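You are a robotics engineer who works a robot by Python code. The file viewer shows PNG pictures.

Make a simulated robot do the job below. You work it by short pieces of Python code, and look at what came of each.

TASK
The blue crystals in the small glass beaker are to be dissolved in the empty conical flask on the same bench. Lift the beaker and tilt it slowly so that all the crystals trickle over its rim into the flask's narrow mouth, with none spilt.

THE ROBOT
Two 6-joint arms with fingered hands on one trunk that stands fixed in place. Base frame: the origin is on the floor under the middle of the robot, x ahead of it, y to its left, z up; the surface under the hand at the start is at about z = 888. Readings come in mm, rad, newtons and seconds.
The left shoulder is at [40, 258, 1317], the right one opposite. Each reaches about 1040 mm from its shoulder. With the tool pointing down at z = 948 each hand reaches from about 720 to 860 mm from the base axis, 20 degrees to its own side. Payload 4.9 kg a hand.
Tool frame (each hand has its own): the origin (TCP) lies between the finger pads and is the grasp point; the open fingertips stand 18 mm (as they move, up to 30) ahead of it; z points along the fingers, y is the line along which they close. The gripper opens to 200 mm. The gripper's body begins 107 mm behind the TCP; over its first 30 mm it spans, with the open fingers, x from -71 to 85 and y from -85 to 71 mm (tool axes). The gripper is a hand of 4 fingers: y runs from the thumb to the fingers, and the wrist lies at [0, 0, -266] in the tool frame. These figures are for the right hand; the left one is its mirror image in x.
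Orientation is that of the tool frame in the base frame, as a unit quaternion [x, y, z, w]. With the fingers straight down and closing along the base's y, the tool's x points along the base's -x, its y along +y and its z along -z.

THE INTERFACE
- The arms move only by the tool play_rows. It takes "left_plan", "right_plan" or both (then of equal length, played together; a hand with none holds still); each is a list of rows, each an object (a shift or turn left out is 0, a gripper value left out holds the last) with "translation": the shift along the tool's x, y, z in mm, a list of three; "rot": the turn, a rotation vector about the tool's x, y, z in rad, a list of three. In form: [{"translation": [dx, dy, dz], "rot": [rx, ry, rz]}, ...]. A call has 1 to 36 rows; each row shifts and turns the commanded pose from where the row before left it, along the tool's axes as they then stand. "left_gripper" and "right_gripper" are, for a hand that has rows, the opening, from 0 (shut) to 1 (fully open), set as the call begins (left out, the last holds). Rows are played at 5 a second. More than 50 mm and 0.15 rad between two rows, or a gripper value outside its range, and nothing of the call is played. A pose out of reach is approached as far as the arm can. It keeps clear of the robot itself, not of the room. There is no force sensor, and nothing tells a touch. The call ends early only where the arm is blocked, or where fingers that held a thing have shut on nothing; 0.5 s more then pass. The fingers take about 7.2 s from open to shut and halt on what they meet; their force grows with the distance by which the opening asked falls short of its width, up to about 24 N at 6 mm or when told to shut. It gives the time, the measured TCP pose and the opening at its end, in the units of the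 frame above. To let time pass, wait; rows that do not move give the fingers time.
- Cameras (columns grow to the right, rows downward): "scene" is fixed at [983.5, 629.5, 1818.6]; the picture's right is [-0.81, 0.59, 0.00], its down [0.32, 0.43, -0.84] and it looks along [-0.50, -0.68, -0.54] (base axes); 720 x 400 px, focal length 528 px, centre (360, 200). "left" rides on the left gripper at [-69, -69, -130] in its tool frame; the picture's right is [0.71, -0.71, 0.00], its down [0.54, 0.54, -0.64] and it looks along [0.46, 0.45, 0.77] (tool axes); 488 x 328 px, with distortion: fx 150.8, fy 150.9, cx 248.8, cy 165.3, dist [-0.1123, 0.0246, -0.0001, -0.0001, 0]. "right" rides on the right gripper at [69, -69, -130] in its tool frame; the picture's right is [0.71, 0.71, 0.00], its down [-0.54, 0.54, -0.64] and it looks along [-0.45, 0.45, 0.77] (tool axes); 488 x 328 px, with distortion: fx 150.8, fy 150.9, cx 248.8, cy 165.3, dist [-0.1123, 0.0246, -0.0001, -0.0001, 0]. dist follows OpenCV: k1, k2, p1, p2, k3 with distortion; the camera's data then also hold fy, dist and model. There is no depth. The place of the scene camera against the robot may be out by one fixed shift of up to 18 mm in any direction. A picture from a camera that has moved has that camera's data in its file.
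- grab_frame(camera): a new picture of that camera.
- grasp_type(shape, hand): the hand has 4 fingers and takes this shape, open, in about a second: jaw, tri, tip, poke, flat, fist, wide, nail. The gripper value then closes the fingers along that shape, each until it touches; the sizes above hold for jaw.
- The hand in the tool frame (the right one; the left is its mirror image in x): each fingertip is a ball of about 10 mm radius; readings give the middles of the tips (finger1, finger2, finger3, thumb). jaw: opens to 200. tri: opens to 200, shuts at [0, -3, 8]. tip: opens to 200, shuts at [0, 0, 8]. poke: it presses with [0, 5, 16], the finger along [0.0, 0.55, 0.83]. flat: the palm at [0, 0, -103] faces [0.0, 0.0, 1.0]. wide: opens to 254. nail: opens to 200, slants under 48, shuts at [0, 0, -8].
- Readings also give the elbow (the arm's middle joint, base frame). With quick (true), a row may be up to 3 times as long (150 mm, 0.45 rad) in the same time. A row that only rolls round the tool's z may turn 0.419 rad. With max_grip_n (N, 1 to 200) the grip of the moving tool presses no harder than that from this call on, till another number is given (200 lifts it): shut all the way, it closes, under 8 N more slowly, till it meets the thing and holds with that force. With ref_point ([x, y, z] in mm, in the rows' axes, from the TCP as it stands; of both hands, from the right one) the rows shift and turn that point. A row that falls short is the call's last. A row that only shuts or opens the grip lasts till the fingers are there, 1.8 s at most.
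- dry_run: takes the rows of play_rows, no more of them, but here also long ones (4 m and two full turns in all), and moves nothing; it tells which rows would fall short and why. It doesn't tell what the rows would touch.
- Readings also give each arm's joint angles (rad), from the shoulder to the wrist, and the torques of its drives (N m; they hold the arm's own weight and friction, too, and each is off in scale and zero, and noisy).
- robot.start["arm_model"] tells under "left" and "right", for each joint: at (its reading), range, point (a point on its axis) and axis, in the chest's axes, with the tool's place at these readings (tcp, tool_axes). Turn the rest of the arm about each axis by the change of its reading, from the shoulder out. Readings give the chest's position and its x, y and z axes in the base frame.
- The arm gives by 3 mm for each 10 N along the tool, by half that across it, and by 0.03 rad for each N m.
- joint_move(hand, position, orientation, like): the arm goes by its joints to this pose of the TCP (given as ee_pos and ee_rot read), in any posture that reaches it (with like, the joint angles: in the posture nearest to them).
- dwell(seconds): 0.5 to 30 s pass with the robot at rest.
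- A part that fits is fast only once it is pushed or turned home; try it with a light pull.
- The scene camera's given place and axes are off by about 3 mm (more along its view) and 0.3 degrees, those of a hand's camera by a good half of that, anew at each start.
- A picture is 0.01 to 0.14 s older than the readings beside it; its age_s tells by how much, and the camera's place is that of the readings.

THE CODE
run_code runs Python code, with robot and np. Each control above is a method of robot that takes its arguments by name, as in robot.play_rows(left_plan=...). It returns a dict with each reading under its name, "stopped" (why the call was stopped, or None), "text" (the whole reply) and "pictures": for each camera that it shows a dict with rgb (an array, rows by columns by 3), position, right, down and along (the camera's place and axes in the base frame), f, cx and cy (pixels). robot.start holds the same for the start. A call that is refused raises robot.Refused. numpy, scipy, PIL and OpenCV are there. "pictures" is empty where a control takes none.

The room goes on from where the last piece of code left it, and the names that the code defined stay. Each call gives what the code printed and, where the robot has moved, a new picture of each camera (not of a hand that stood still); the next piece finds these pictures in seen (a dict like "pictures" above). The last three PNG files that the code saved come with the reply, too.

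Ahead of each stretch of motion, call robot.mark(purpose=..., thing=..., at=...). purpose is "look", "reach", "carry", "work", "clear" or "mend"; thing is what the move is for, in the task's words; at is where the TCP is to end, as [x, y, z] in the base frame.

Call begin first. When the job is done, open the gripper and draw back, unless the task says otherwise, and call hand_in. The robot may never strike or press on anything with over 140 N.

Request:
begin()

```text
The code runs in /workdir/runs/start0.
time: 0.0
left_ee_pos: [327.7, 364.4, 1359.5]
left_ee_rot: [0.0, 1.0, 0.0, 0.001]
left_grip_width: 199.9
left_shape: jaw
left_fingertips: [[-110.0, -0.5, 8.0], [0.1, 109.8, 8.1], [109.7, 0.3, 8.3], [-0.3, -110.0, 8.5]]
left_joint angles: [0.424, 2.56, 0.0, 2.119, -1.107, 1.847, -1.864]
left_joint torques: [7.05, 7.39, 0.53, -9.19, 0.08, -0.02, 0.04]
left_elbow: [-60.7, 463.8, 1613.3]
right_ee_pos: [405.3, -462.3, 1360.1]
right_ee_rot: [0.27, 0.963, 0.0, -0.001]
right_grip_width: 199.8
right_shape: jaw
right_fingertips: [[107.9, 0.6, 7.7], [-0.2, 109.6, 8.1], [-109.9, -1.0, 7.2], [-0.4, -109.7, 7.2]]
right_joint angles: [0.225, 2.395, 0.0, 1.84, -1.358, 1.946, 1.667]
right_joint torques: [9.08, 13.41, 0.55, -9.93, -0.13, 0.08, -0.02]
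right_elbow: [9.7, -512.1, 1590.3]
chest position: [-0.0, -0.1, 1316.8]
chest axes: [[1.0, 0.0, 0.0], [0.0, 1.0, 0.0], [0.0, 0.0, 1.0]]
at 0 s; pictures: scene, right, left
```

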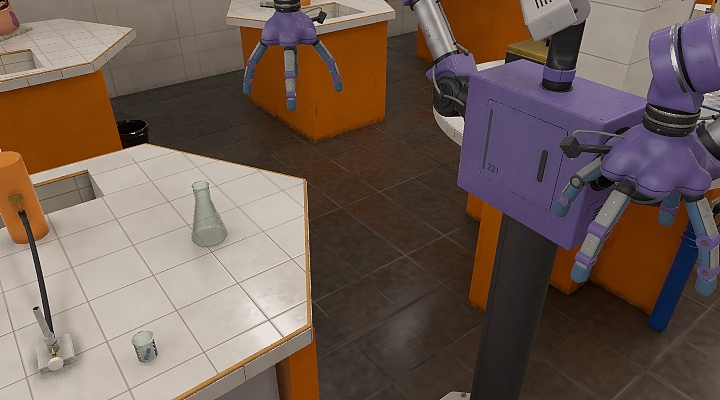

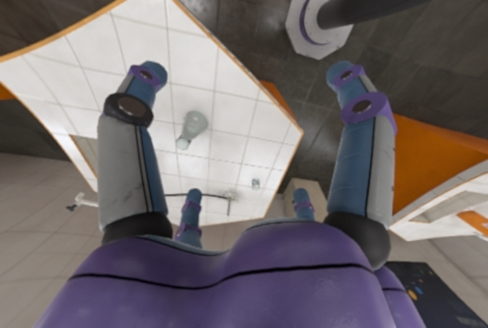

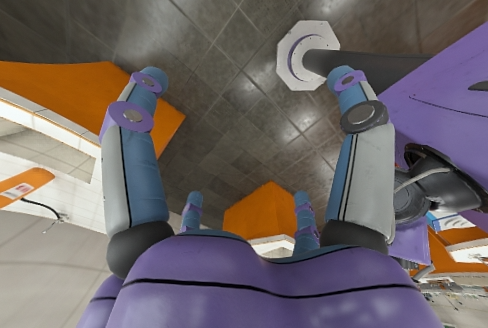

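```python
import json, cv2
from PIL import Image
s=robot.start
print(s.keys())
for k,v in s.items():
    if k not in('pictures','text'): print(k, v)
for c,p in s['pictures'].items():
    print(c,{k:(v if k!='rgb' else v.shape) for k,v in p.items()})
def crop(p,box,sc,name):
    im=Image.fromarray(p['rgb'] if isinstance(p,dict) else p).crop(box)
    im=im.resize((im.width*sc,im.height*sc),Image.BICUBIC); im.save(name)
crop(s['pictures']['scene'],(110,310,190,380),12,'a.png')
crop(s['pictures']['scene'],(165,165,255,260),10,'b.png')
crop(s['pictures']['right'],(140,80,300,230),6,'c.png')
```

```text
dict_keys(['stopped', 'text', 'time', 'left_ee_pos', 'left_ee_rot', 'left_grip_width', 'left_shape', 'left_fingertips', 'left_joint angles', 'left_joint torques', 'left_elbow', 'right_ee_pos', 'right_ee_rot', 'right_grip_width', 'right_shape', 'right_fingertips', 'right_joint angles', 'right_joint torques', 'right_elbow', 'chest position', 'chest axes', 'pictures', 'arm_model'])
stopped None
time 0.0
left_ee_pos [327.7, 364.4, 1359.5]
left_ee_rot [0.0, 1.0, 0.0, 0.001]
left_grip_width 199.9
left_shape jaw
left_fingertips [[-110.0, -0.5, 8.0], [0.1, 109.8, 8.1], [109.7, 0.3, 8.3], [-0.3, -110.0, 8.5]]
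left_joint angles [0.424, 2.56, 0.0, 2.119, -1.107, 1.847, -1.864]
left_joint torques [7.05, 7.39, 0.53, -9.19, 0.08, -0.02, 0.04]
left_elbow [-60.7, 463.8, 1613.3]
right_ee_pos [405.3, -462.3, 1360.1]
right_ee_rot [0.27, 0.963, 0.0, -0.001]
right_grip_width 199.8
right_shape jaw
right_fingertips [[107.9, 0.6, 7.7], [-0.2, 109.6, 8.1], [-109.9, -1.0, 7.2], [-0.4, -109.7, 7.2]]
right_joint angles [0.225, 2.395, 0.0, 1.84, -1.358, 1.946, 1.667]
right_joint torques [9.08, 13.41, 0.55, -9.93, -0.13, 0.08, -0.02]
right_elbow [9.7, -512.1, 1590.3]
chest position [-0.0, -0.1, 1316.8]
chest axes [[1.0, 0.0, 0.0], [0.0, 1.0, 0.0], [0.0, 0.0, 1.0]]
arm_model {'left': {'at': [0.42499, 2.55987, 0.0, 2.11866, -1.10741, 1.84638, -1.86454], 'range': [[-1.15192, 2.96706], [-0.40143, 2.56563], [0.0, 0.0], [0.03491, 2.51327], [-2.86234, 2.86234], [-2.86234, 2.86234], [-3.00197, 3.00197]], 'point': [[40.0, 181.6, 0.0], [40.0, 258.1, 0.0], [1.4, 319.6, 85.2], [-58.7, 463.1, 297.6], [69.1, 442.0, 320.2], [328.0, 364.6, 308.1], [328.1, 364.5, 253.1]], 'axis': [[0.0, -1.0, 0.0], [0.9111, 0.0, 0.4122], [0.0, 0.0, 0.0], [0.2265, 0.8356, -0.5005], [-0.9571, 0.2862, 0.0447], [-0.2512, 0.8298, 0.4983], [-0.0009, 0.002, 1.0]], 'slides': [False, False, False, False, False, False, False], 'tcp': [328.3, 364.1, 42.4], 'tool_axes': [[-1.0, 0.0001, -0.0009], [0.0001, 1.0, -0.002], [0.0009, -0.002, -1.0]]}, 'right': {'at': [0.22445, 2.39407, 0.0, 1.83923, -1.35856, 1.94639, 1.66696], 'range': [[-1.15192, 2.96706], [-0.40143, 2.56563], [0.0, 0.0], [0.03491, 2.51327], [-2.86234, 2.86234], [-2.86234, 2.86234], [-3.00197, 3.00197]], 'point': [[40.0, -181.7, 0.0], [40.0, -258.1, 0.0], [21.7, -334.2, 80.0], [11.1, -511.8, 274.1], [139.6, -510.3, 301.8], [405.6, -461.5, 308.5], [405.6, -461.5, 253.5]], 'axis': [[0.0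, -1.0, 0.0], [-0.9749, 0.0, -0.2225], [0.0, 0.0, 0.0], [-0.1513, 0.7333, 0.6628], [0.9833, 0.1804, 0.0249], [0.3785, 0.7789, -0.5001], [0.0, 0.0, -1.0]], 'slides': [False, False, False, False, False, False, False], 'tcp': [405.6, -461.5, 42.8], 'tool_axes': [[-0.8533, 0.5215, 0.0], [0.5215, 0.8533, 0.0], [0.0, 0.0, -1.0]]}}
scene {'position': array([ 983.5,  629.5, 1818.6]), 'right': array([-0.8062,  0.5916,  0.    ]), 'down': array([ 0.3179,  0.4333, -0.8433]), 'along': array([-0.4989, -0.6799, -0.5374]), 'f': 528.2, 'cx': 360.0, 'cy': 200.0, 'age_s': 0.025, 'rgb': (400, 720, 3)}
right {'position': array([ 311. , -484.7, 1489.6]), 'right': array([-2.346e-01,  9.721e-01,  3.000e-04]), 'down': array([0.745 , 0.1796, 0.6424]), 'along': array([ 0.6244,  0.1508, -0.7664]), 'f': 150.8, 'cx': 248.8, 'cy': 165.3, 'fy': 150.9, 'dist': array([-1.123e-01,  2.460e-02, -1.000e-04, -1.000e-04,  0.000e+00]), 'model': 'radial', 'age_s': 0.046, 'rgb': (328, 488, 3)}
left {'position': array([ 396.6,  295.5, 1488.6]), 'right': array([-0.7075, -0.7067,  0.002 ]), 'down': array([-0.5417,  0.544 ,  0.6408]), 'along': array([-0.4539,  0.4523, -0.7677]), 'f': 150.8, 'cx': 248.8, 'cy': 165.3, 'fy': 150.9, 'dist': array([-1.123e-01,  2.460e-02, -1.000e-04, -1.000e-04,  0.000e+00]), 'model': 'radial', 'age_s': 0.024, 'rgb': (328, 488, 3)}
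at 0 s; pictures: a.png, b.png, c.png
```

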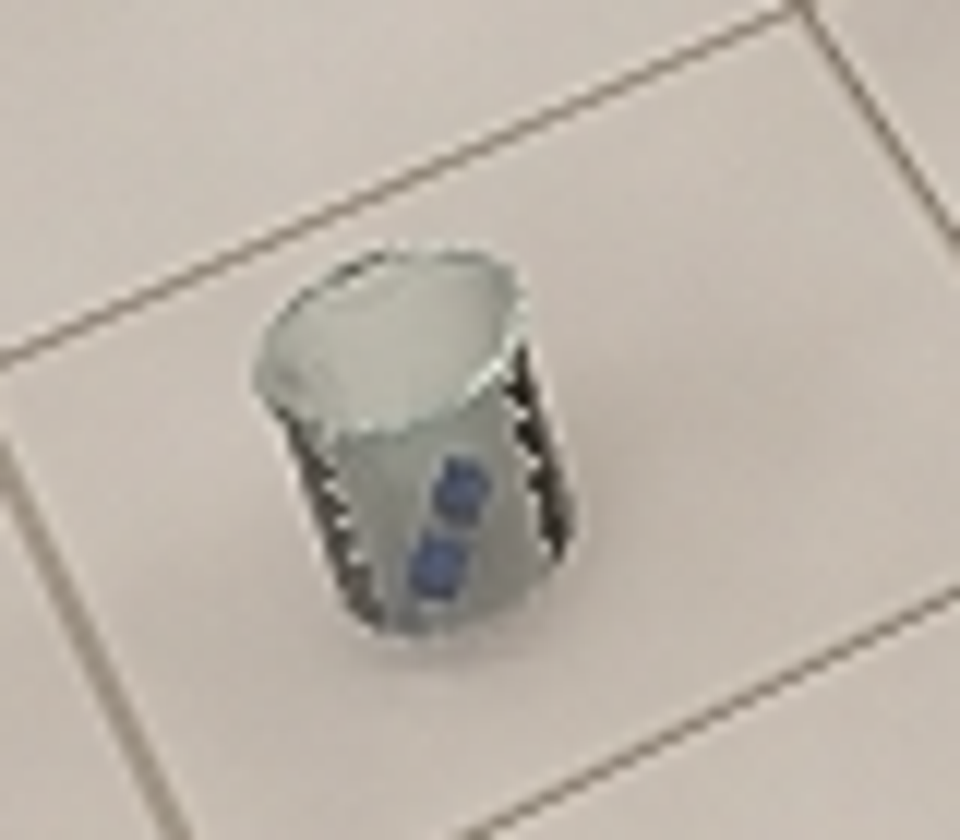

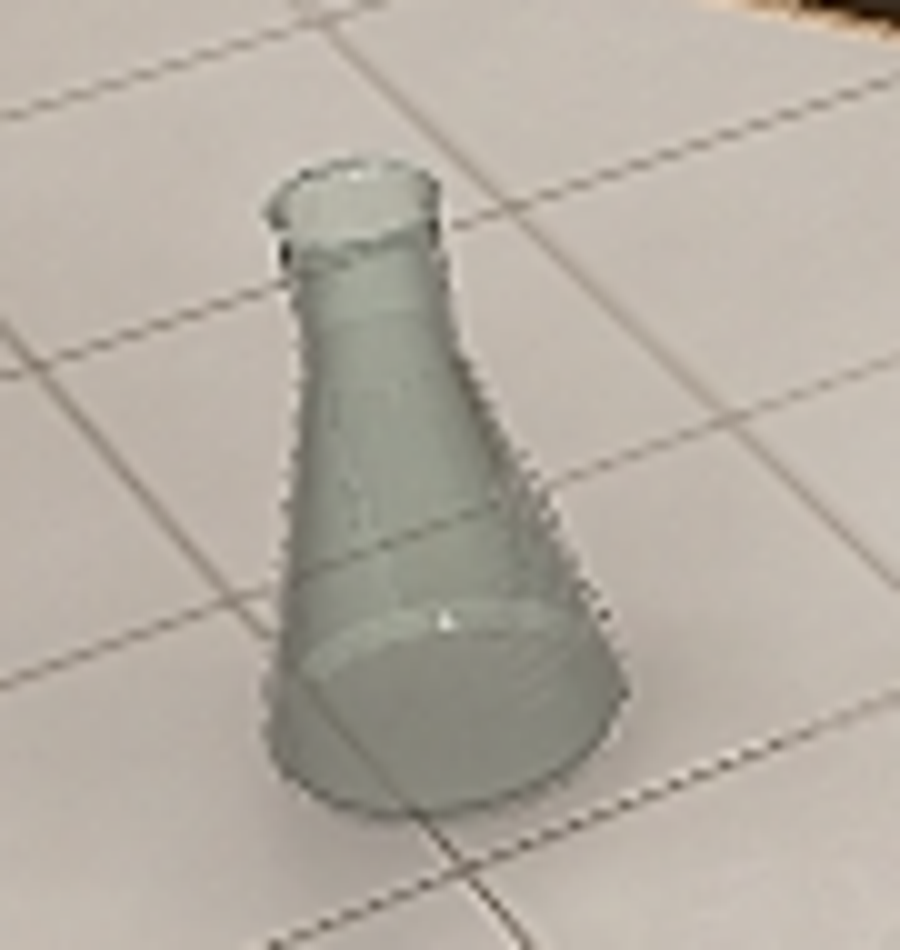

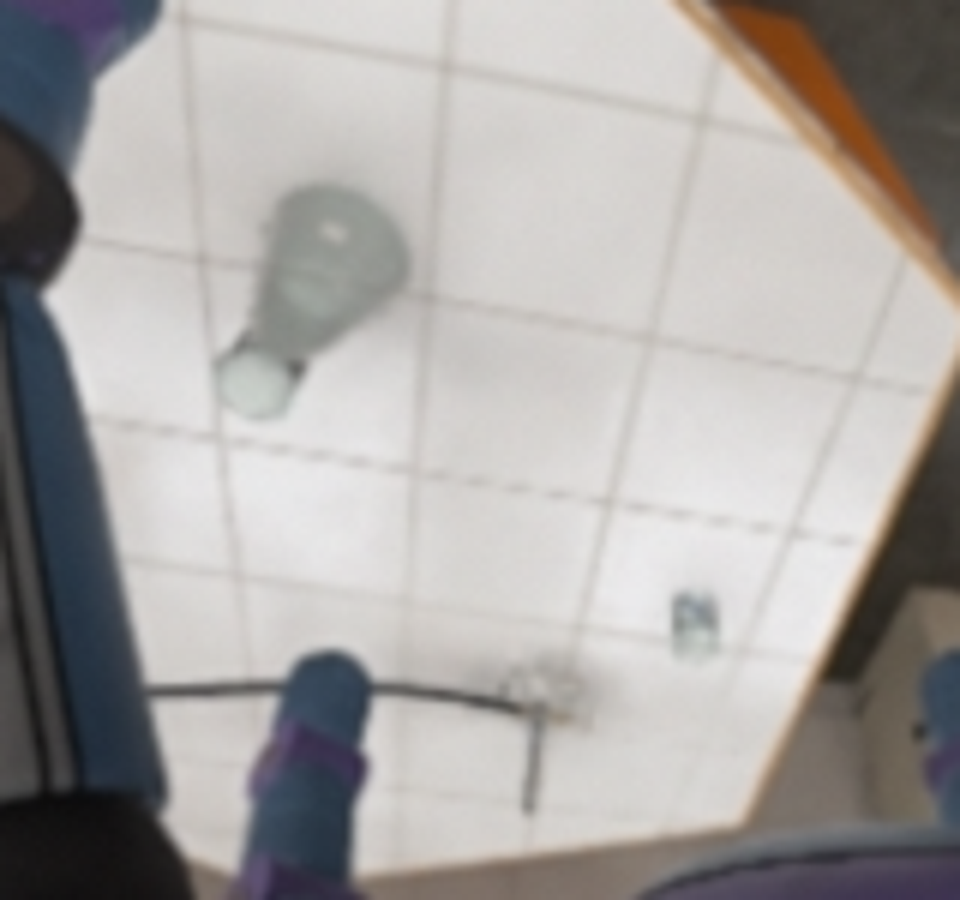

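```python
from scipy.spatial.transform import Rotation as Rot
from scipy.optimize import least_squares
np.set_printoptions(precision=3,suppress=True,linewidth=150)
def Rc(p):
    M=np.array([p['right'],p['down'],p['along']],float)
    U,_,Vt=np.linalg.svd(M); return U@Vt
def Kd(p):
    K=np.array([[p['f'],0,p['cx']],[0,p.get('fy',p['f']),p['cy']],[0,0,1.]])
    return K,np.array(p.get('dist',np.zeros(5)),float)
def proj(p,X):
    X=np.atleast_2d(np.array(X,float)); c=(X-p['position'])@Rc(p).T
    K,d=Kd(p)
    x=c[:,0]/c[:,2]; y=c[:,1]/c[:,2]; r2=x*x+y*y
    k=1+d[0]*r2+d[1]*r2**2+d[4]*r2**3
    xd=x*k+2*d[2]*x*y+d[3]*(r2+2*x*x); yd=y*k+d[2]*(r2+2*y*y)+2*d[3]*x*y
    return np.c_[K[0,0]*xd+K[0,2],K[1,1]*yd+K[1,2]]
def ray(p,uv):
    K,d=Kd(p)
    n=cv2.undistortPointsIter(np.array([[uv]],float),K,d,None,None,(3,200,1e-10))[0,0]
    r=Rc(p).T@np.array([n[0],n[1],1.]); return r/np.linalg.norm(r)
def onz(p,uv,z):
    r=ray(p,uv); return p['position']+r*(z-p['position'][2])/r[2]
def tri(obs):
    A=np.zeros((3,3));b=np.zeros(3)
    for p,uv in obs:
        r=ray(p,uv);M=np.eye(3)-np.outer(r,r);A+=M;b+=M@p['position']
    X=np.linalg.solve(A,b)
    return X,[float(np.linalg.norm(np.cross(X-p['position'],ray(p,uv)))) for p,uv in obs]
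def avg(cam,n=8):
    fs=[robot.grab_frame(camera=cam)['pictures'][cam] for i in range(n)]
    p=dict(fs[-1]); p['f32']=np.mean([f['rgb'].astype(np.float32) for f in fs],0); p['rgb']=np.clip(p['f32']+.5,0,255).astype(np.uint8)
    return p
S0=avg('scene'); R0=avg('right'); L0=avg('left')
print(robot.grab_frame(camera='scene')['text'])
for nm,a,b in [('flask mouth',(165+35.5,165+20.8),(140+256/6,80+383/6)),('flask base',(165+44.8,165+71),(140+340/6,80+255/6)),('beaker top',(110+390/12,310+340/12),(140+696/6,80+643/6)),('beaker base',(110+460/12,310+560/12),(140+696/6,80+608/6)),('corner',(311,327),(303,132)),('corner2',(305,179),(160,-8))]:
    print(nm,tri([(S0,a),(R0,b)]), onz(S0,a,888), onz(R0,b,888))
crop(S0,(0,120,360,400),4,'a.png')
crop(R0,(0,0,330,250),4,'b.png')
crop(S0,(120,320,170,372),18,'c.png')
```

```text
taken
flask mouth (array([ 604.393, -630.925, 1077.145]), [4.427631413136461, 4.427631413136659]) [ 506.215 -943.709  888.   ] [ 745.533 -702.892  888.   ]
flask base (array([ 606.196, -630.699,  907.535]), [5.308282982019206, 5.308282982019306]) [ 595.578 -651.044  888.   ] [ 621.164 -639.353  888.   ]
beaker top (array([ 888.914, -303.748,  947.601]), [2.5375578695569674, 2.537557869556959]) [ 880.824 -364.612  888.   ] [ 955.868 -284.92   888.   ]
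beaker base (array([ 891.72 , -298.726,  897.511]), [5.787214916437277, 5.787214916437239]) [ 887.158 -302.174  888.   ] [ 907.841 -298.131  888.   ]
corner (array([ 550.756, -170.746,  884.499]), [7.445366778100283, 7.445366778100134]) [ 546.377 -163.335  888.   ] [ 555.779 -176.308  888.   ]
corner2 (array([ 229.244, -738.211,  918.101]), [14.669071570340583, 14.669071570340552]) [ 193.787 -771.758  888.   ] [ 237.159 -761.387  888.   ]
at 0 s; pictures: a.png, b.png, c.png
```

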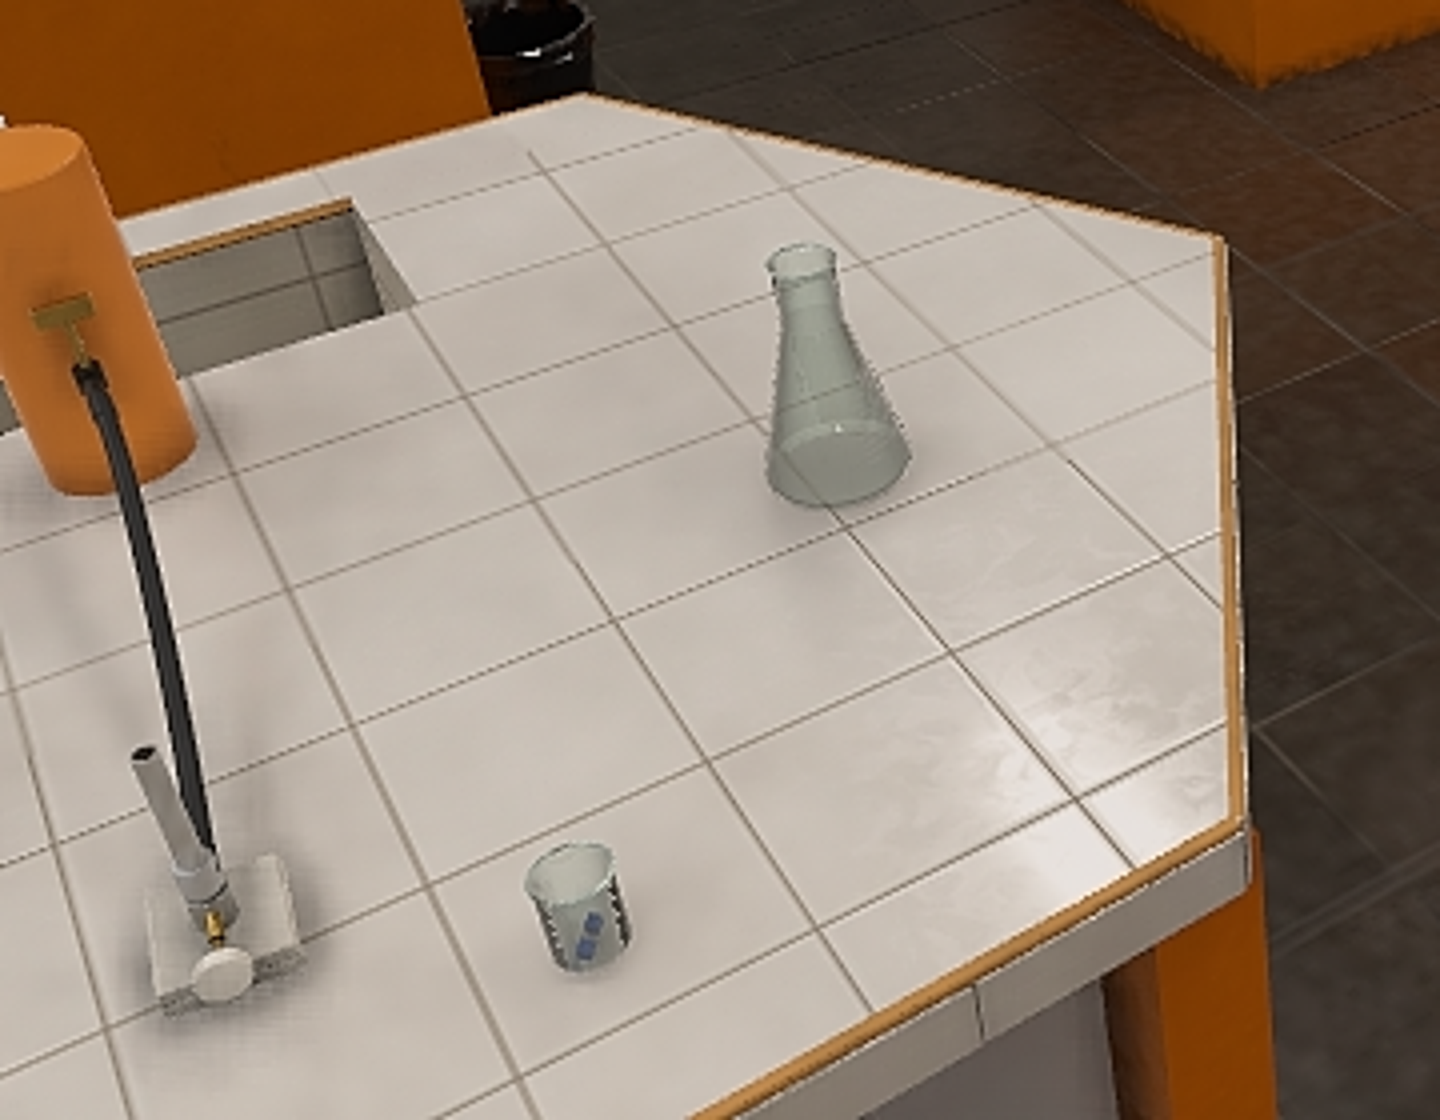

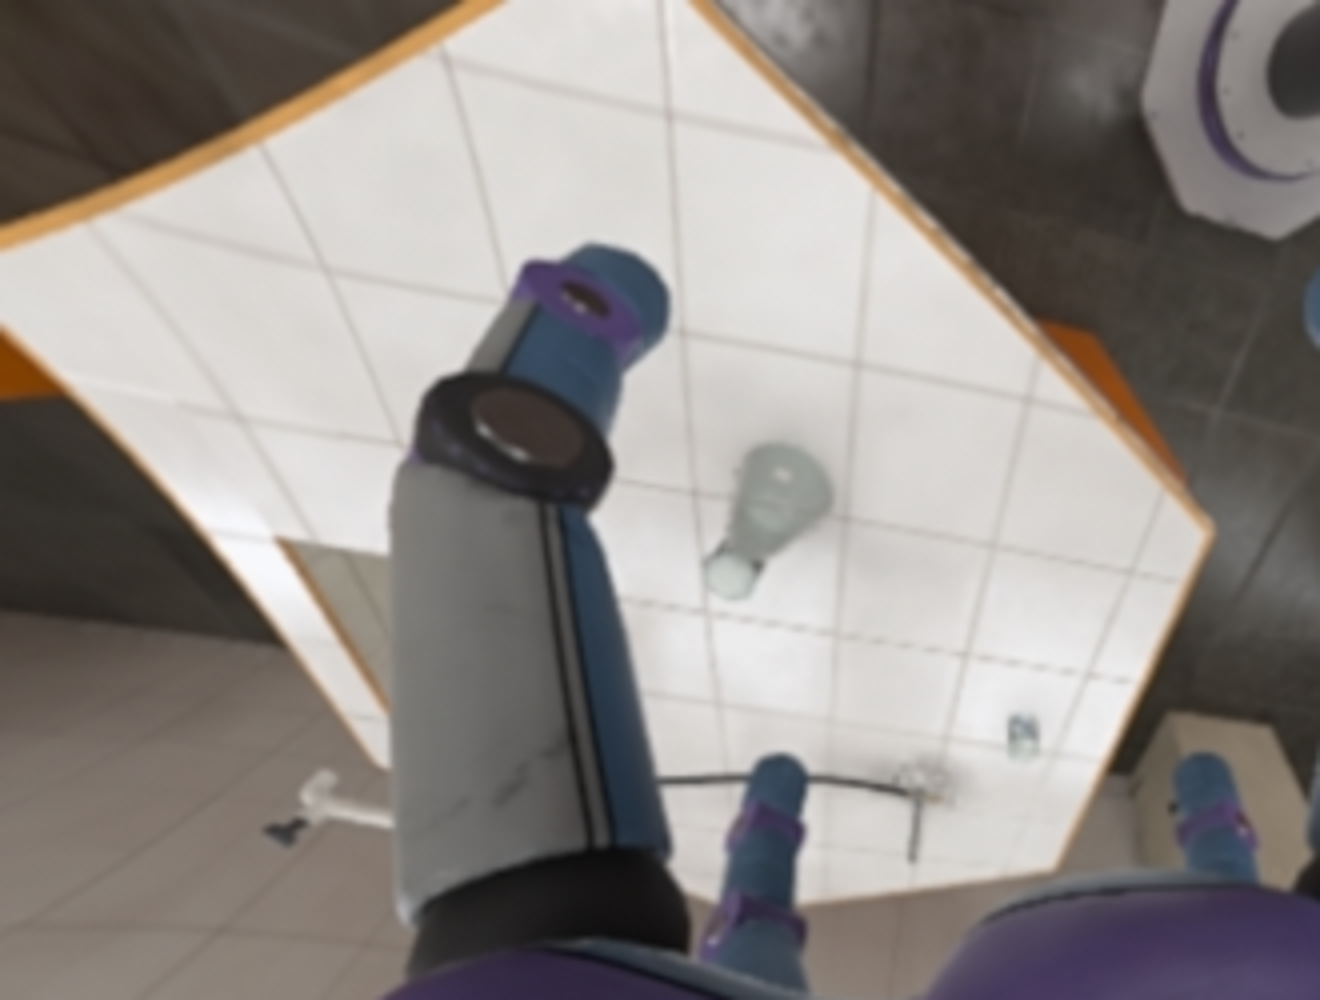

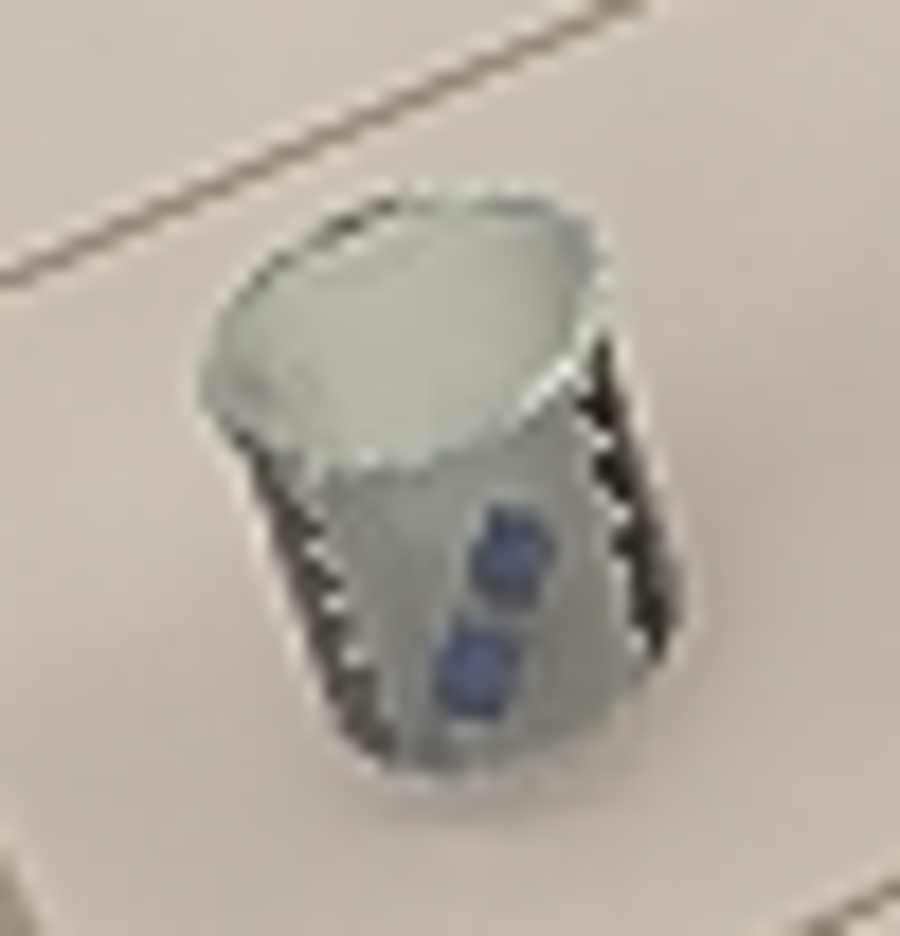

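```python
AM=s['arm_model']['right']; CH=np.array(s['chest position'])
q0=np.array(AM['at']); PT=np.array(AM['point']); AX=np.array(AM['axis']); RNG=np.array(AM['range'])
T0=np.array(AM['tool_axes']).T
def fk(q,allp=False):
    R=np.eye(3);t=np.zeros(3);pts=[]
    for i in range(7):
        pts.append(R@PT[i]+t+CH)
        if i==2: continue
        Ri=Rot.from_rotvec(AX[i]/np.linalg.norm(AX[i])*(q[i]-q0[i])).as_matrix()
        t=R@(PT[i]-Ri@PT[i])+t; R=R@Ri
    p=R@np.array(AM['tcp'])+t+CH
    return (p,R@T0,np.array(pts)) if allp else (p,R@T0)
IDX=[0,1,3,4,5,6]
def ik(p,R,qi):
    def f(x):
        q=np.zeros(7);q[IDX]=x
        pp,RR=fk(q)
        return np.r_[pp-p,300*Rot.from_matrix(RR@R.T).as_rotvec()]
    r=least_squares(f,np.clip(np.array(qi)[IDX],RNG[IDX,0]+1e-4,RNG[IDX,1]-1e-4),bounds=(RNG[IDX,0],RNG[IDX,1]),max_nfev=30)
    q=np.zeros(7);q[IDX]=r.x
    return q,np.linalg.norm(r.fun)
def Rz(a): return Rot.from_euler('z',a,degrees=True).as_matrix()
def Ry(a): return Rot.from_euler('y',a,degrees=True).as_matrix()
RD=np.array([[-1,0,0],[0,1,0],[0,0,-1.]])
def Rgrasp(az,th,roll): # roll: yaw of the downward tool before leaning
    return Rz(az)@Ry(-(90-th))@Rz(roll)@RD
Rs=Rot.from_quat(s['right_ee_rot']).as_matrix(); ps=np.array(s['right_ee_pos'])
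print('start yaw',Rot.from_matrix(Rs@RD.T).as_rotvec()*57.3)
B=np.array([890,-302,888.]); F=np.array([605,-631,1077.])
def interp(p0,R0_,p1,R1,n):
    rv=Rot.from_matrix(R1@R0_.T).as_rotvec()
    return [(p0+(p1-p0)*t,Rot.from_rotvec(rv*t).as_matrix()@R0_) for t in np.linspace(0,1,n+1)[1:]]
def follow(path,q):
    qs=[];es=[]
    for p,R in path:
        q,e=ik(p,R,q);qs.append(q);es.append(e)
    return np.array(qs),np.array(es)
for roll in (-135,-45,45,135):
    Rg=Rgrasp(0,58,roll); pg=B+[0,0,30]-Rg[:,2]*8
    qs,es=follow(interp(ps,Rs,pg,Rg,8),q0)
    print(roll,'cam',Rg@[69,-69,-130],qs[-1],es.max())
```

```text
start yaw [  0.      0.116 -31.327]
-135 cam [-68.89   97.581 110.246] [-0.983  2.566  0.     1.543  1.42   0.352  1.762] 210.06789080786277
-45 cam [-151.643    0.      58.536] [-0.983  2.566  0.     1.543  1.42   0.352  0.191] 210.06789079174436
45 cam [-68.89  -97.581 110.246] [-0.983  2.566  0.     1.543 -1.544 -0.352  1.939] 210.11305827739872
135 cam [ 13.864  -0.    161.956] [-0.983  2.566  0.     1.543 -1.544 -0.352  0.368] 210.11305824893992
at 0 s; pictures: none, as the robot has not moved
```

```python
rng=np.random.default_rng(0)
def allik(p,R,n=40):
    out=[]
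    for i in range(n):
        qi=rng.uniform(RNG[:,0],RNG[:,1]+1e-9)
        q,e=ik(p,R,qi)
        if e<1 and not any(np.abs(q-o).max()<.05 for o in out): out.append(q)
    return sorted(out,key=lambda q:(round(q[1],1),q[5]))
print(fk(np.zeros(7),True))
for th in (30,45,55,60,65):
    Rg=Rgrasp(0,th,-45); pg=B+[0,0,30]-Rg[:,2]*8
    print(th,'wrist',pg-266*Rg[:,2])
    for q in allik(pg,Rg): print('   ',q,fk(q,True)[2][3])
```

```text
(array([  40.053, -258.143,  280.098]), array([[ 0.,  1., -0.],
       [ 1., -0.,  0.],
       [ 0., -0., -1.]]), array([[  40.   , -181.8  , 1316.8  ],
       [  40.   , -258.2  , 1316.8  ],
       [  39.952, -258.181, 1204.88 ],
       [  72.79 , -258.183,  943.632],
       [  40.025, -258.19 ,  816.32 ],
       [  40.056, -258.196,  545.798],
       [  40.055, -258.185,  490.798]]))
30 wrist [ 652.709 -302.    1055.   ]
    [ 0.53   0.082  0.     1.228  0.325 -0.829 -0.611] [ 256.276 -288.563 1012.444]
45 wrist [ 696.253 -302.    1111.747]
    [ 0.69   0.076  0.     1.114  0.418 -1.199 -0.495] [ 302.241 -286.443 1050.79 ]
55 wrist [ 732.84  -302.    1142.448]
    [ 0.833  0.069  0.     0.948  0.467 -1.385 -0.436] [ 337.574 -284.036 1090.721]
    [0.833 0.069 0.    0.948 2.822 1.385 1.919] [ 337.569 -284.06  1090.717]
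60 wrist [ 753.    -302.    1155.291]
    [ 0.92   0.066  0.     0.826  0.482 -1.451 -0.415] [ 356.213 -282.676 1117.452]
    [0.92  0.066 0.    0.826 2.789 1.451 1.891] [ 356.208 -282.699 1117.447]
65 wrist [ 774.203 -302.    1166.328]
    [ 1.028  0.062  0.     0.657  0.484 -1.485 -0.407] [ 375.916 -281.256 1152.609]
    [1.028 0.062 0.    0.658 2.765 1.485 1.874] [ 375.911 -281.277 1152.602]
at 0 s; pictures: none, as the robot has not moved
```

```python
HB=60.;RB=24.
def tool_in_beaker(th,roll,hc):
    R=Rgrasp(0,th,roll); return np.array([0,0,hc])-8*R[:,2],R
def pour_pose(lip,psi,tilt,tb,lipb=None):
    if lipb is None: lipb=np.array([RB,0,HB])
    Rb=Rz(psi)@Ry(tilt); pb=lip-Rb@lipb
    return pb+Rb@tb[0],Rb@tb[1]
tb=tool_in_beaker(58,-45,29)
for psi in range(-180,180,20):
    d=Rz(psi)[:,0]; lip=F-8*d+[0,0,8]
    path=[pour_pose(lip,psi,t,tb) for t in range(30,141,10)]
    q,e=ik(*path[0],np.array([.8,.6,0,1,.4,-1.5,0]))
    qs,es=follow(path,q)
    print(psi,es.max().round(1),qs[0][IDX].round(2),qs[5][IDX].round(2),qs[8][IDX].round(2),qs[-1][IDX].round(2),es.round(0))
```

```text
-180 74.6 [ 1.14  0.6   0.76  1.36 -2.67  3.  ] [-0.06  1.57  1.65  1.69 -0.84  2.7 ] [-0.46  1.57  1.65  1.71  0.37  2.02] [-0.73  1.57  1.65  1.27  1.25  1.91] [16. 17.  2.  0.  0. 23. 51. 72. 75. 60. 38. 10.]
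-160 140.0 [ 1.03  0.6   0.95  1.61 -2.86  2.91] [-0.07  1.57  1.51  2.27 -0.91  1.98] [-0.07  1.35  1.34  2.86 -0.76  1.15] [ 0.31  0.99  1.02  2.86 -1.08  1.  ] [  8.   0.   0.   0.   0.  11.  33.  47.  61.  82. 109. 140.]
-140 83.9 [ 0.97  0.61  1.04  1.65 -2.86  2.61] [ 0.32  1.23  1.32  2.29 -1.54  1.85] [ 0.18  1.2   1.12  2.86 -1.37  1.29] [ 1.04  0.87  0.03  2.86 -2.19  1.26] [18.  0.  0.  0.  0.  0.  0.  5. 23. 49. 64. 84.]
-120 81.2 [ 0.87  0.65  1.18  1.75 -2.86  2.32] [ 0.69  0.99  1.02  2.38 -2.2   1.83] [ 0.65  0.99  0.72  2.85 -2.16  1.57] [ 1.11  0.86  0.03  2.86 -2.41  1.48] [27.  8.  0.  0.  0.  0.  0.  0.  0. 10. 37. 81.]
-100 130.9 [ 0.76  0.72  1.33  1.89 -2.86  2.06] [ 0.99  0.85  0.69  2.61 -2.86  1.97] [ 1.14  0.85  0.21  2.86 -2.86  1.82] [ 1.17  0.84  0.03  2.86 -2.62  1.66] [ 30.  22.  14.   9.   7.  10.  17.  27.  43.  63.  95. 131.]
-80 201.3 [ 0.69  0.79  1.42  2.   -2.86  1.77] [ 0.8   0.9   0.92  2.77 -2.86  1.84] [ 1.04  0.82  0.39  2.86 -2.86  1.79] [ 1.22  0.8   0.03  2.86 -2.78  1.8 ] [ 28.  34.  42.  52.  64.  77.  92. 111. 132. 152. 173. 201.]
-60 280.2 [ 0.64  0.84  1.47  2.07 -2.86  1.46] [ 0.63  0.98  1.12  2.86 -2.86  1.64] [ 0.89  0.81  0.62  2.86 -2.86  1.71] [ 1.23  0.75  0.03  2.86 -2.86  1.87] [ 22.  43.  66.  90. 115. 139. 165. 192. 219. 242. 261. 280.]
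-40 366.3 [ 0.62  0.89  1.48  2.12 -2.86  1.12] [ 0.48  1.08  1.3   2.86 -2.86  1.35] [ 0.68  0.87  0.94  2.86 -2.86  1.54] [ 1.22  0.7   0.03  2.86 -2.86  1.9 ] [ 15.  50.  85. 121. 156. 190. 227. 263. 298. 329. 352. 366.]
-20 367.7 [ 0.62  0.91  1.46  2.15 -2.86  0.75] [ 0.31  1.25  1.48  2.86 -2.86  1.  ] [-0.95  2.52  1.21  2.86 -2.06 -0.28] [-1.15  2.57  1.07  2.86 -2.58 -0.57] [  9.  53.  97. 141. 184. 224. 266. 262. 297. 326. 349. 368.]
0 296.9 [ 0.64  0.92  1.41  2.15 -2.86  0.37] [ 0.21  1.37  1.62  2.71 -2.86  0.58] [-1.05  2.57  1.09  2.86 -2.21 -0.48] [-1.15  2.57  1.09  2.86 -2.67 -0.5 ] [  5.  53. 101. 149. 194. 237. 169. 198. 227. 253. 275. 297.]
20 147.8 [ 0.68  0.92  1.34  2.12 -2.86 -0.03] [ 1.51  0.42  0.03  0.67 -2.86 -0.44] [ 1.38  0.34  0.03  0.26 -2.86 -0.61] [ 1.05  0.3   0.33 -0.38 -2.86 -1.17] [  4.  49.  54.  35.  12.  19.  48.  76. 101. 122. 139. 148.]
40 57.8 [ 0.74  0.89  1.26  2.06 -2.86 -0.45] [ 1.34  0.38  0.33  0.57 -2.86 -0.79] [ 1.36  0.28  0.04  0.13 -2.86 -0.74] [ 1.08  0.25  0.25 -0.37 -2.86 -1.01] [ 4. 40. 52. 46. 36. 25. 12.  1. 16. 32. 47. 58.]
60 36.8 [ 0.82  0.84  1.16  1.97 -2.86 -0.86] [ 0.93  0.41  1.06  0.6  -2.86 -1.22] [ 0.87  0.26  0.93 -0.22 -2.59 -1.48] [ 0.9   0.21  0.55 -0.75 -2.5  -1.37] [ 4. 25. 37. 37. 30. 18.  2.  0.  0.  0.  0.  0.]
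80 12.1 [ 0.91  0.79  1.05  1.85 -2.86 -1.28] [ 0.73  0.47  1.4   0.59 -2.68 -1.64] [ 0.61  0.29  1.37 -0.39 -2.19 -1.98] [ 0.53  0.23  1.16 -1.05 -1.97 -1.86] [ 2.  9. 12. 10.  0.  0.  0.  0.  0.  0.  0.  0.]
100 0.0 [ 0.99  0.74  0.95  1.73 -2.83 -1.7 ] [ 0.58  0.59  1.62  0.64 -2.41 -2.01] [ 0.39  0.4   1.7  -0.3  -1.91 -2.26] [ 0.27  0.3   1.52 -1.08 -1.58 -2.05] [0. 0. 0. 0. 0. 0. 0. 0. 0. 0. 0. 0.]
120 0.0 [ 1.05  0.7   0.88  1.6  -2.77 -2.13] [ 0.42  0.8   1.77  0.82 -2.11 -2.27] [ 0.16  0.67  1.92 -0.01 -1.68 -2.33] [ 0.03  0.49  1.76 -0.96 -1.3  -2.06] [0. 0. 0. 0. 0. 0. 0. 0. 0. 0. 0. 0.]
140 0.0 [ 1.08  0.66  0.84  1.52 -2.75 -2.5 ] [ 0.22  1.13  1.84  1.03 -1.65 -2.52] [-0.22  1.33  2.03  0.25 -1.34 -1.97] [-0.21  0.83  1.87 -0.85 -1.12 -1.82] [0. 0. 0. 0. 0. 0. 0. 0. 0. 0. 0. 0.]
160 262.8 [ 1.59  0.57  0.03  0.72 -2.14  2.88] [ 1.6   0.69  0.03  0.77 -1.53  2.34] [ 1.01  0.85  0.03  2.52 -1.29  0.85] [ 0.97  0.8   0.03  2.86 -1.42  0.53] [ 32.  65.  99. 133. 167. 201. 232. 257. 263. 252. 247. 250.]
at 0 s; pictures: none, as the robot has not moved
```

```python
def rows_from(p,R,path):
    rows=[]
    for p1,R1 in path:
        rows.append({'translation':(R.T@(p1-p)).tolist(),'rot':Rot.from_matrix(R.T@R1).as_rotvec().tolist()})
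        p,R=p1,R1
    return rows
Rg=Rgrasp(0,60,-45); pg=B+[0,0,32]-8*Rg[:,2]
pre=pg+[-50,0,190]
r=robot.dry_run(right_plan=rows_from(ps,Rs,[(pre,Rg)]))
print(r['text'])
tips=np.array([[110,0,8],[0,110,8],[-110,0,8],[0,-110,8],[69,-69,-130]])
for pre,Rp in [(pg+[-50,0,170],Rg),(pg+[-80,0,250],Rg),(pg+[-80,0,200],Rgrasp(0,45,-45)),(pg+[-80,-60,250],Rgrasp(0,50,-45))]:
  for q in allik(pre,Rp,30):
    print(pre,q)
    dev=[];zmin=[];dfl=[]
    for t in np.linspace(0,1,21):
        p,R,P=fk(q0+(q-q0)*t,True)
        u=(pre-ps)/np.linalg.norm(pre-ps); a=np.clip((p-ps)@u,0,np.linalg.norm(pre-ps))
        dev.append(np.linalg.norm(p-ps-a*u)); zmin.append(p[2]); dfl.append(np.linalg.norm(p+tips@R.T-F,axis=1).min())
    print('   dev',max(dev),'zmin',min(zmin),'dflask',min(dfl))
```

```text
right hand would fall short: row 1 (row 1: joint 2 at its end (1 is at the shoulder); short by 397.0 mm and 0.436 rad; another posture of the arm reaches the last pose)
right fingertips at the last pose, as now bent (base frame): [[775.0, -225.0, 1072.0], [908.0, -225.0, 1149.0], [908.0, -379.0, 1149.0], [774.0, -380.0, 1071.0]]
[ 836.    -302.    1096.928] [ 0.94   0.082  0.     1.245  0.762 -2.045 -0.126]
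   dev 439.78223797202764 zmin 1096.928203230275 dflask 184.7783343089059
[ 836.    -302.    1096.928] [0.94  0.083 0.    1.246 2.531 2.045 1.643]
   dev 383.7972697881584 zmin 1096.6528330373426 dflask 77.94632635726633
[ 806.    -302.    1176.928] [ 1.006  0.09   0.     1.359  0.947 -2.335  0.06 ]
   dev 434.3728886012606 zmin 1176.9282032302751 dflask 181.4628111649499
[ 806.    -302.    1176.928] [1.006 0.09  0.    1.36  2.359 2.335 1.472]
   dev 364.32418016173875 zmin 1170.9681802905213 dflask 83.31008089098422
[ 806.    -302.    1126.928] [ 0.724  0.113  0.     1.618  0.719 -1.891 -0.174]
   dev 351.5495719464331 zmin 1126.9282032302751 dflask 195.2378385236281
[ 806.    -302.    1126.928] [0.724 0.113 0.    1.618 2.649 1.891 1.755]
   dev 332.45690261454627 zmin 1126.9282032302774 dflask 84.8582939559033
[ 806.    -362.    1176.928] [ 0.881  0.243  0.     1.506  0.95  -2.088 -0.091]
   dev 393.8707504831171 zmin 1176.9282032302754 dflask 182.7210374638677
[ 806.    -362.    1176.928] [0.881 0.243 0.    1.506 2.672 2.088 1.63 ]
   dev 375.87578687821906 zmin 1176.9282032302756 dflask 88.14463150576485
at 0 s; pictures: scene
```

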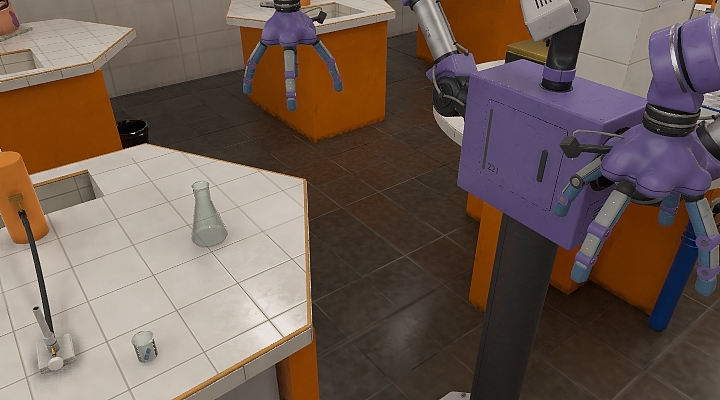

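```python
tb=tool_in_beaker(60,-45,32)
def sm(t): return t*t*(3-2*t)
def chain(az0,psi,tiltc=50):
    d=Rz(psi)[:,0]; lipF=F-9*d+[0,0,8]
    lip0=B+Rz(az0)@[RB,0,HB]
    path=[]
    for z in np.linspace(0,100,4): path.append(pour_pose(lip0+[-z*.2,0,z],az0,0,tb))
    a=lip0+[-20,0,100]; b=lipF-25*d+[0,0,45]
    for t in np.linspace(0,1,11)[1:]:
        l=a+(b-a)*t; l[2]=a[2]+(b[2]-a[2])*(1-(1-t)**2)
        path.append(pour_pose(l,az0+(psi-az0)*t,tiltc*t**2,tb))
    for t in np.linspace(0,1,5)[1:]: path.append(pour_pose(b+(lipF-b)*t,psi,tiltc+(90-tiltc)*t,tb))
    for t in range(100,151,10): path.append(pour_pose(lipF,psi,t,tb))
    return path
for az0,psi in [(0,115),(15,115)]:
    path=chain(az0,psi)
    qs,es=follow(path,np.array([.92,.066,0,.826,.48,-1.45,-.41]))
    for (p,R),q,e in zip(path,qs,es): print(p.round(0),q[IDX].round(2),round(e,1),fk(q,True)[2][3].round(0))
```

```text
[ 886. -302.  927.] [ 0.92  0.07  0.83  0.48 -1.46 -0.41] 0.0 [ 356. -283. 1118.]
[ 879. -302.  960.] [ 0.91  0.07  0.93  0.53 -1.57 -0.36] 0.0 [ 355. -284. 1115.]
[ 873. -302.  994.] [ 0.92  0.07  1.01  0.58 -1.68 -0.32] 0.0 [ 356. -285. 1117.]
[ 866. -302. 1027.] [ 0.93  0.07  1.07  0.62 -1.78 -0.27] 0.0 [ 358. -286. 1121.]
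[ 839. -344. 1043.] [ 0.9   0.2   1.16  0.89 -1.9  -0.43] 0.0 [ 347. -332. 1115.]
[ 813. -385. 1057.] [ 0.91  0.32  1.16  1.15 -2.03 -0.58] 0.0 [ 340. -375. 1125.]
[ 787. -427. 1071.] [ 0.96  0.41  1.09  1.35 -2.17 -0.73] 0.0 [ 339. -407. 1147.]
[ 763. -468. 1084.] [ 1.04  0.47  0.98  1.48 -2.34 -0.88] 0.0 [ 343. -427. 1176.]
[ 740. -509. 1095.] [ 1.13  0.5   0.84  1.54 -2.5  -1.04] 0.0 [ 350. -437. 1207.]
[ 717. -549. 1105.] [ 1.21  0.52  0.74  1.51 -2.63 -1.22] 0.0 [ 355. -443. 1234.]
[ 696. -588. 1115.] [ 1.24  0.54  0.72  1.46 -2.73 -1.41] 0.0 [ 354. -449. 1244.]
[ 676. -625. 1124.] [ 1.19  0.57  0.83  1.43 -2.8  -1.59] 0.0 [ 345. -458. 1230.]
[ 655. -660. 1131.] [ 1.07  0.62  1.02  1.4  -2.78 -1.82] 0.0 [ 322. -476. 1200.]
[ 634. -693. 1138.] [ 0.9   0.73  1.26  1.33 -2.6  -2.13] 0.0 [ 277. -508. 1170.]
[ 630. -685. 1132.] [ 0.74  0.75  1.46  1.17 -2.46 -2.17] 0.0 [ 248. -513. 1138.]
[ 627. -677. 1127.] [ 0.6   0.76  1.62  0.97 -2.32 -2.2 ] 0.0 [ 220. -514. 1111.]
[ 622. -668. 1120.] [ 0.47  0.74  1.75  0.73 -2.18 -2.23] 0.0 [ 195. -509. 1085.]
[ 618. -658. 1113.] [ 0.36  0.69  1.83  0.45 -2.03 -2.27] 0.0 [ 171. -495. 1058.]
[ 616. -654. 1116.] [ 0.27  0.63  1.87  0.15 -1.87 -2.32] 0.0 [ 153. -477. 1035.]
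[ 613. -648. 1119.] [ 0.2   0.56  1.87 -0.16 -1.7  -2.33] 0.0 [ 136. -458. 1014.]
[ 611. -643. 1120.] [ 0.15  0.5   1.84 -0.47 -1.54 -2.3 ] 0.0 [ 120. -438.  998.]
[ 608. -637. 1120.] [ 0.11  0.46  1.78 -0.77 -1.42 -2.2 ] 0.0 [ 108. -422.  987.]
[ 605. -632. 1119.] [ 0.09  0.42  1.68 -1.06 -1.35 -2.04] 0.0 [ 104. -411.  981.]
[ 603. -627. 1117.] [ 0.1   0.4   1.56 -1.32 -1.35 -1.83] 0.0 [ 107. -404.  978.]
[ 886. -303.  927.] [ 0.95  0.12  0.77  0.67 -1.46 -0.73] 0.0 [ 361. -301. 1129.]
[ 879. -303.  960.] [ 0.94  0.12  0.87  0.71 -1.58 -0.66] 0.0 [ 359. -303. 1125.]
[ 873. -303.  994.] [ 0.94  0.13  0.95  0.76 -1.68 -0.6 ] 0.0 [ 359. -305. 1126.]
[ 866. -303. 1027.] [ 0.95  0.13  1.02  0.8  -1.79 -0.54] 0.0 [ 361. -307. 1130.]
[ 840. -344. 1043.] [ 0.94  0.24  1.07  1.04 -1.91 -0.67] 0.0 [ 353. -347. 1131.]
[ 815. -385. 1057.] [ 0.97  0.34  1.04  1.24 -2.05 -0.8 ] 0.0 [ 349. -381. 1145.]
[ 790. -427. 1071.] [ 1.03  0.41  0.96  1.39 -2.2  -0.92] 0.0 [ 350. -406. 1168.]
[ 766. -467. 1084.] [ 1.11  0.46  0.85  1.48 -2.36 -1.05] 0.0 [ 355. -422. 1197.]
[ 743. -508. 1095.] [ 1.19  0.49  0.74  1.5  -2.5  -1.2 ] 0.0 [ 359. -432. 1226.]
[ 720. -547. 1105.] [ 1.26  0.51  0.66  1.46 -2.61 -1.36] 0.0 [ 361. -439. 1247.]
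[ 699. -586. 1115.] [ 1.26  0.53  0.69  1.42 -2.71 -1.51] 0.0 [ 357. -446. 1250.]
[ 677. -623. 1124.] [ 1.19  0.56  0.82  1.42 -2.79 -1.65] 0.0 [ 345. -457. 1231.]
[ 656. -659. 1131.] [ 1.07  0.62  1.03  1.4  -2.78 -1.85] 0.0 [ 321. -476. 1200.]
[ 634. -693. 1138.] [ 0.9   0.73  1.26  1.33 -2.6  -2.13] 0.0 [ 277. -508. 1170.]
[ 630. -685. 1132.] [ 0.74  0.75  1.46  1.17 -2.46 -2.17] 0.0 [ 248. -513. 1138.]
[ 627. -677. 1127.] [ 0.6   0.76  1.62  0.97 -2.32 -2.2 ] 0.0 [ 220. -514. 1111.]
[ 622. -668. 1120.] [ 0.47  0.74  1.75  0.73 -2.18 -2.23] 0.0 [ 195. -509. 1085.]
[ 618. -658. 1113.] [ 0.36  0.69  1.83  0.45 -2.03 -2.27] 0.0 [ 171. -495. 1058.]
[ 616. -654. 1116.] [ 0.27  0.63  1.87  0.15 -1.87 -2.32] 0.0 [ 153. -477. 1035.]
[ 613. -648. 1119.] [ 0.2   0.56  1.87 -0.16 -1.7  -2.33] 0.0 [ 136. -458. 1014.]
[ 611. -643. 1120.] [ 0.15  0.5   1.84 -0.47 -1.54 -2.3 ] 0.0 [ 120. -438.  998.]
[ 608. -637. 1120.] [ 0.11  0.46  1.78 -0.77 -1.42 -2.2 ] 0.0 [ 108. -422.  987.]
[ 605. -632. 1119.] [ 0.09  0.42  1.68 -1.06 -1.35 -2.04] 0.0 [ 104. -411.  981.]
[ 603. -627. 1117.] [ 0.1   0.4   1.56 -1.32 -1.35 -1.83] 0.0 [ 107. -404.  978.]
at 0 s; pictures: none, as the robot has not moved
```

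```python
pre=np.array([810.,-302,1170]); Rp=Rgrasp(0,52,-45)
q,e=ik(pre,Rp,np.array([.9,.1,0,1.4,.8,-2.1,0])); print(q,e)
robot.mark(purpose='reach',thing='small glass beaker',at=pre.tolist())
try:
    r=robot.joint_move(hand='right',position=pre.tolist(),orientation=Rot.from_matrix(Rp).as_quat().tolist(),like=q.tolist())
    print(r['text'])
except robot.Refused as ex: print('refused',ex)
```

```text
[ 0.898  0.1    0.     1.491  0.84  -2.141 -0.052] 7.356953420065554e-13
refused it found no way there; nothing moved
at 0 s; pictures: scene
```

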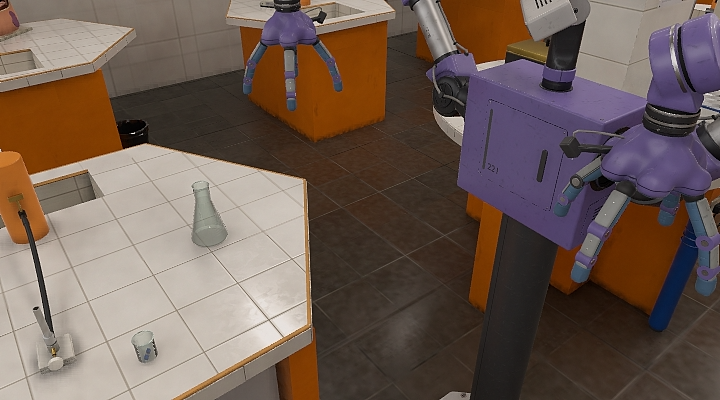

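```python
from scipy.optimize import minimize
AXN=[AX[i]/max(np.linalg.norm(AX[i]),1e-9) for i in range(7)]
def fkv(Q):
    n=len(Q);R=np.tile(np.eye(3),(n,1,1));t=np.zeros((n,3));pts=[]
    for i in range(7):
        pts.append(R@PT[i]+t+CH)
        if i==2: continue
        Ri=Rot.from_rotvec(np.outer(Q[:,i]-q0[i],AXN[i])).as_matrix()
        t=np.einsum('nij,nj->ni',R,PT[i]-Ri@PT[i])+t;R=R@Ri
    return R@np.array(AM['tcp'])+t+CH,R@T0,np.stack(pts,1)
def leg(qa,qb,n=25):
    Q=qa+(qb-qa)*np.linspace(0,1,n)[:,None]
    p,R,P=fkv(Q); L=np.linalg.norm(p[-1]-p[0]);u=(p[-1]-p[0])/L
    a=np.clip((p-p[0])@u,0,L); dev=np.linalg.norm(p-p[0]-a[:,None]*u,axis=1).max()
    sink=min(p[0,2],p[-1,2])-p[:,2].min()
    ln=np.linalg.norm(np.diff(p,axis=0),axis=1).sum()
    rot=np.linalg.norm(Rot.from_matrix(R[1:]@R[:-1].transpose(0,2,1)).as_rotvec(),axis=1).sum()
    T=p[:,None]+np.einsum('nij,kj->nki',R,tips)
    cl=np.linalg.norm(T-F,axis=2).min()
    return dev,sink,ln,rot,cl,p
pre=np.array([835.,-302,1090]); Rp=Rgrasp(0,48,-45)
qe,e=ik(pre,Rp,np.array([.9,.1,0,1.4,.8,-2.1,0])); print(qe,e)
def cost(x):
    qm=np.zeros(7);qm[IDX]=x
    c=0
    for l in (leg(q0,qm),leg(qm,qe)):
        c+=l[2]+120*l[3]+5*max(0,l[0]-140)+5*max(0,l[1]-20)+5*max(0,160-l[4])
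    return c+20*(np.linalg.norm(qm-q0)+np.linalg.norm(qe-qm))
res=[]
for k in range(8):
    x0=((q0+qe)/2)[IDX]+rng.normal(0,.4,6)
    o=minimize(cost,x0,method='L-BFGS-B',bounds=[(a+.1,b-.1) for a,b in RNG[IDX]])
    res.append((o.fun,o.x))
res.sort(key=lambda a:a[0])
for f_,x in res[:4]:
    qm=np.zeros(7);qm[IDX]=x
    print(round(f_),qm,np.round(leg(q0,qm)[:5],1),np.round(leg(qm,qe)[:5],1))
qm=np.zeros(7);qm[IDX]=res[0][1]
print(fk(qm,True)); print(leg(q0,qm,9)[5]); print(leg(qm,qe,9)[5])
```

```text
[ 0.767  0.097  0.     1.456  0.659 -1.798 -0.235] 7.511383360874288e-13
1298 [ 0.155 -0.073  0.     1.815 -0.627 -0.278  0.052] [ 76.5   0.  523.3   3.2 200.3] [ 24.   16.5 137.5   1.2 310.9]
1298 [ 0.155 -0.073  0.     1.815 -0.627 -0.278  0.052] [ 76.5   0.  523.3   3.2 200.3] [ 24.   16.5 137.5   1.2 310.9]
1298 [ 0.155 -0.073  0.     1.815 -0.627 -0.278  0.052] [ 76.5   0.  523.3   3.2 200.3] [ 24.   16.5 137.5   1.2 310.9]
1298 [ 0.155 -0.073  0.     1.815 -0.627 -0.278  0.052] [ 76.5   0.  523.3   3.2 200.3] [ 24.   16.5 137.5   1.2 310.9]
(array([ 766.252, -277.283, 1130.528]), array([[ 0.241, -0.072,  0.968],
       [ 0.801,  0.579, -0.156],
       [-0.549,  0.812,  0.197]]), array([[  40.   , -181.8  , 1316.8  ],
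       [  40.   , -258.2  , 1316.8  ],
       [  57.141, -250.033, 1206.502],
       [ 129.707, -231.016,  954.111],
       [ 259.759, -230.961,  973.302],
       [ 509.109, -235.734, 1078.109],
       [ 562.337, -244.335, 1088.96 ]]))
[[ 405.6   -461.6   1359.6  ]
 [ 473.918 -439.178 1304.103]
 [ 539.038 -398.085 1271.384]
 [ 597.608 -357.216 1262.258]
 [ 648.617 -331.078 1265.676]
 [ 692.113 -323.071 1264.201]
 [ 727.68  -323.737 1242.492]
 [ 753.474 -314.789 1195.153]
 [ 766.252 -277.283 1130.528]]
[[ 766.252 -277.283 1130.528]
 [ 791.602 -297.017 1117.36 ]
 [ 812.747 -310.136 1103.419]
 [ 829.165 -316.996 1090.558]
 [ 840.457 -318.51  1080.478]
 [ 846.437 -316.043 1074.588]
 [ 847.196 -311.27  1073.905]
 [ 843.14  -306.    1078.999]
 [ 835.    -302.    1090.   ]]
at 0 s; pictures: none, as the robot has not moved
```

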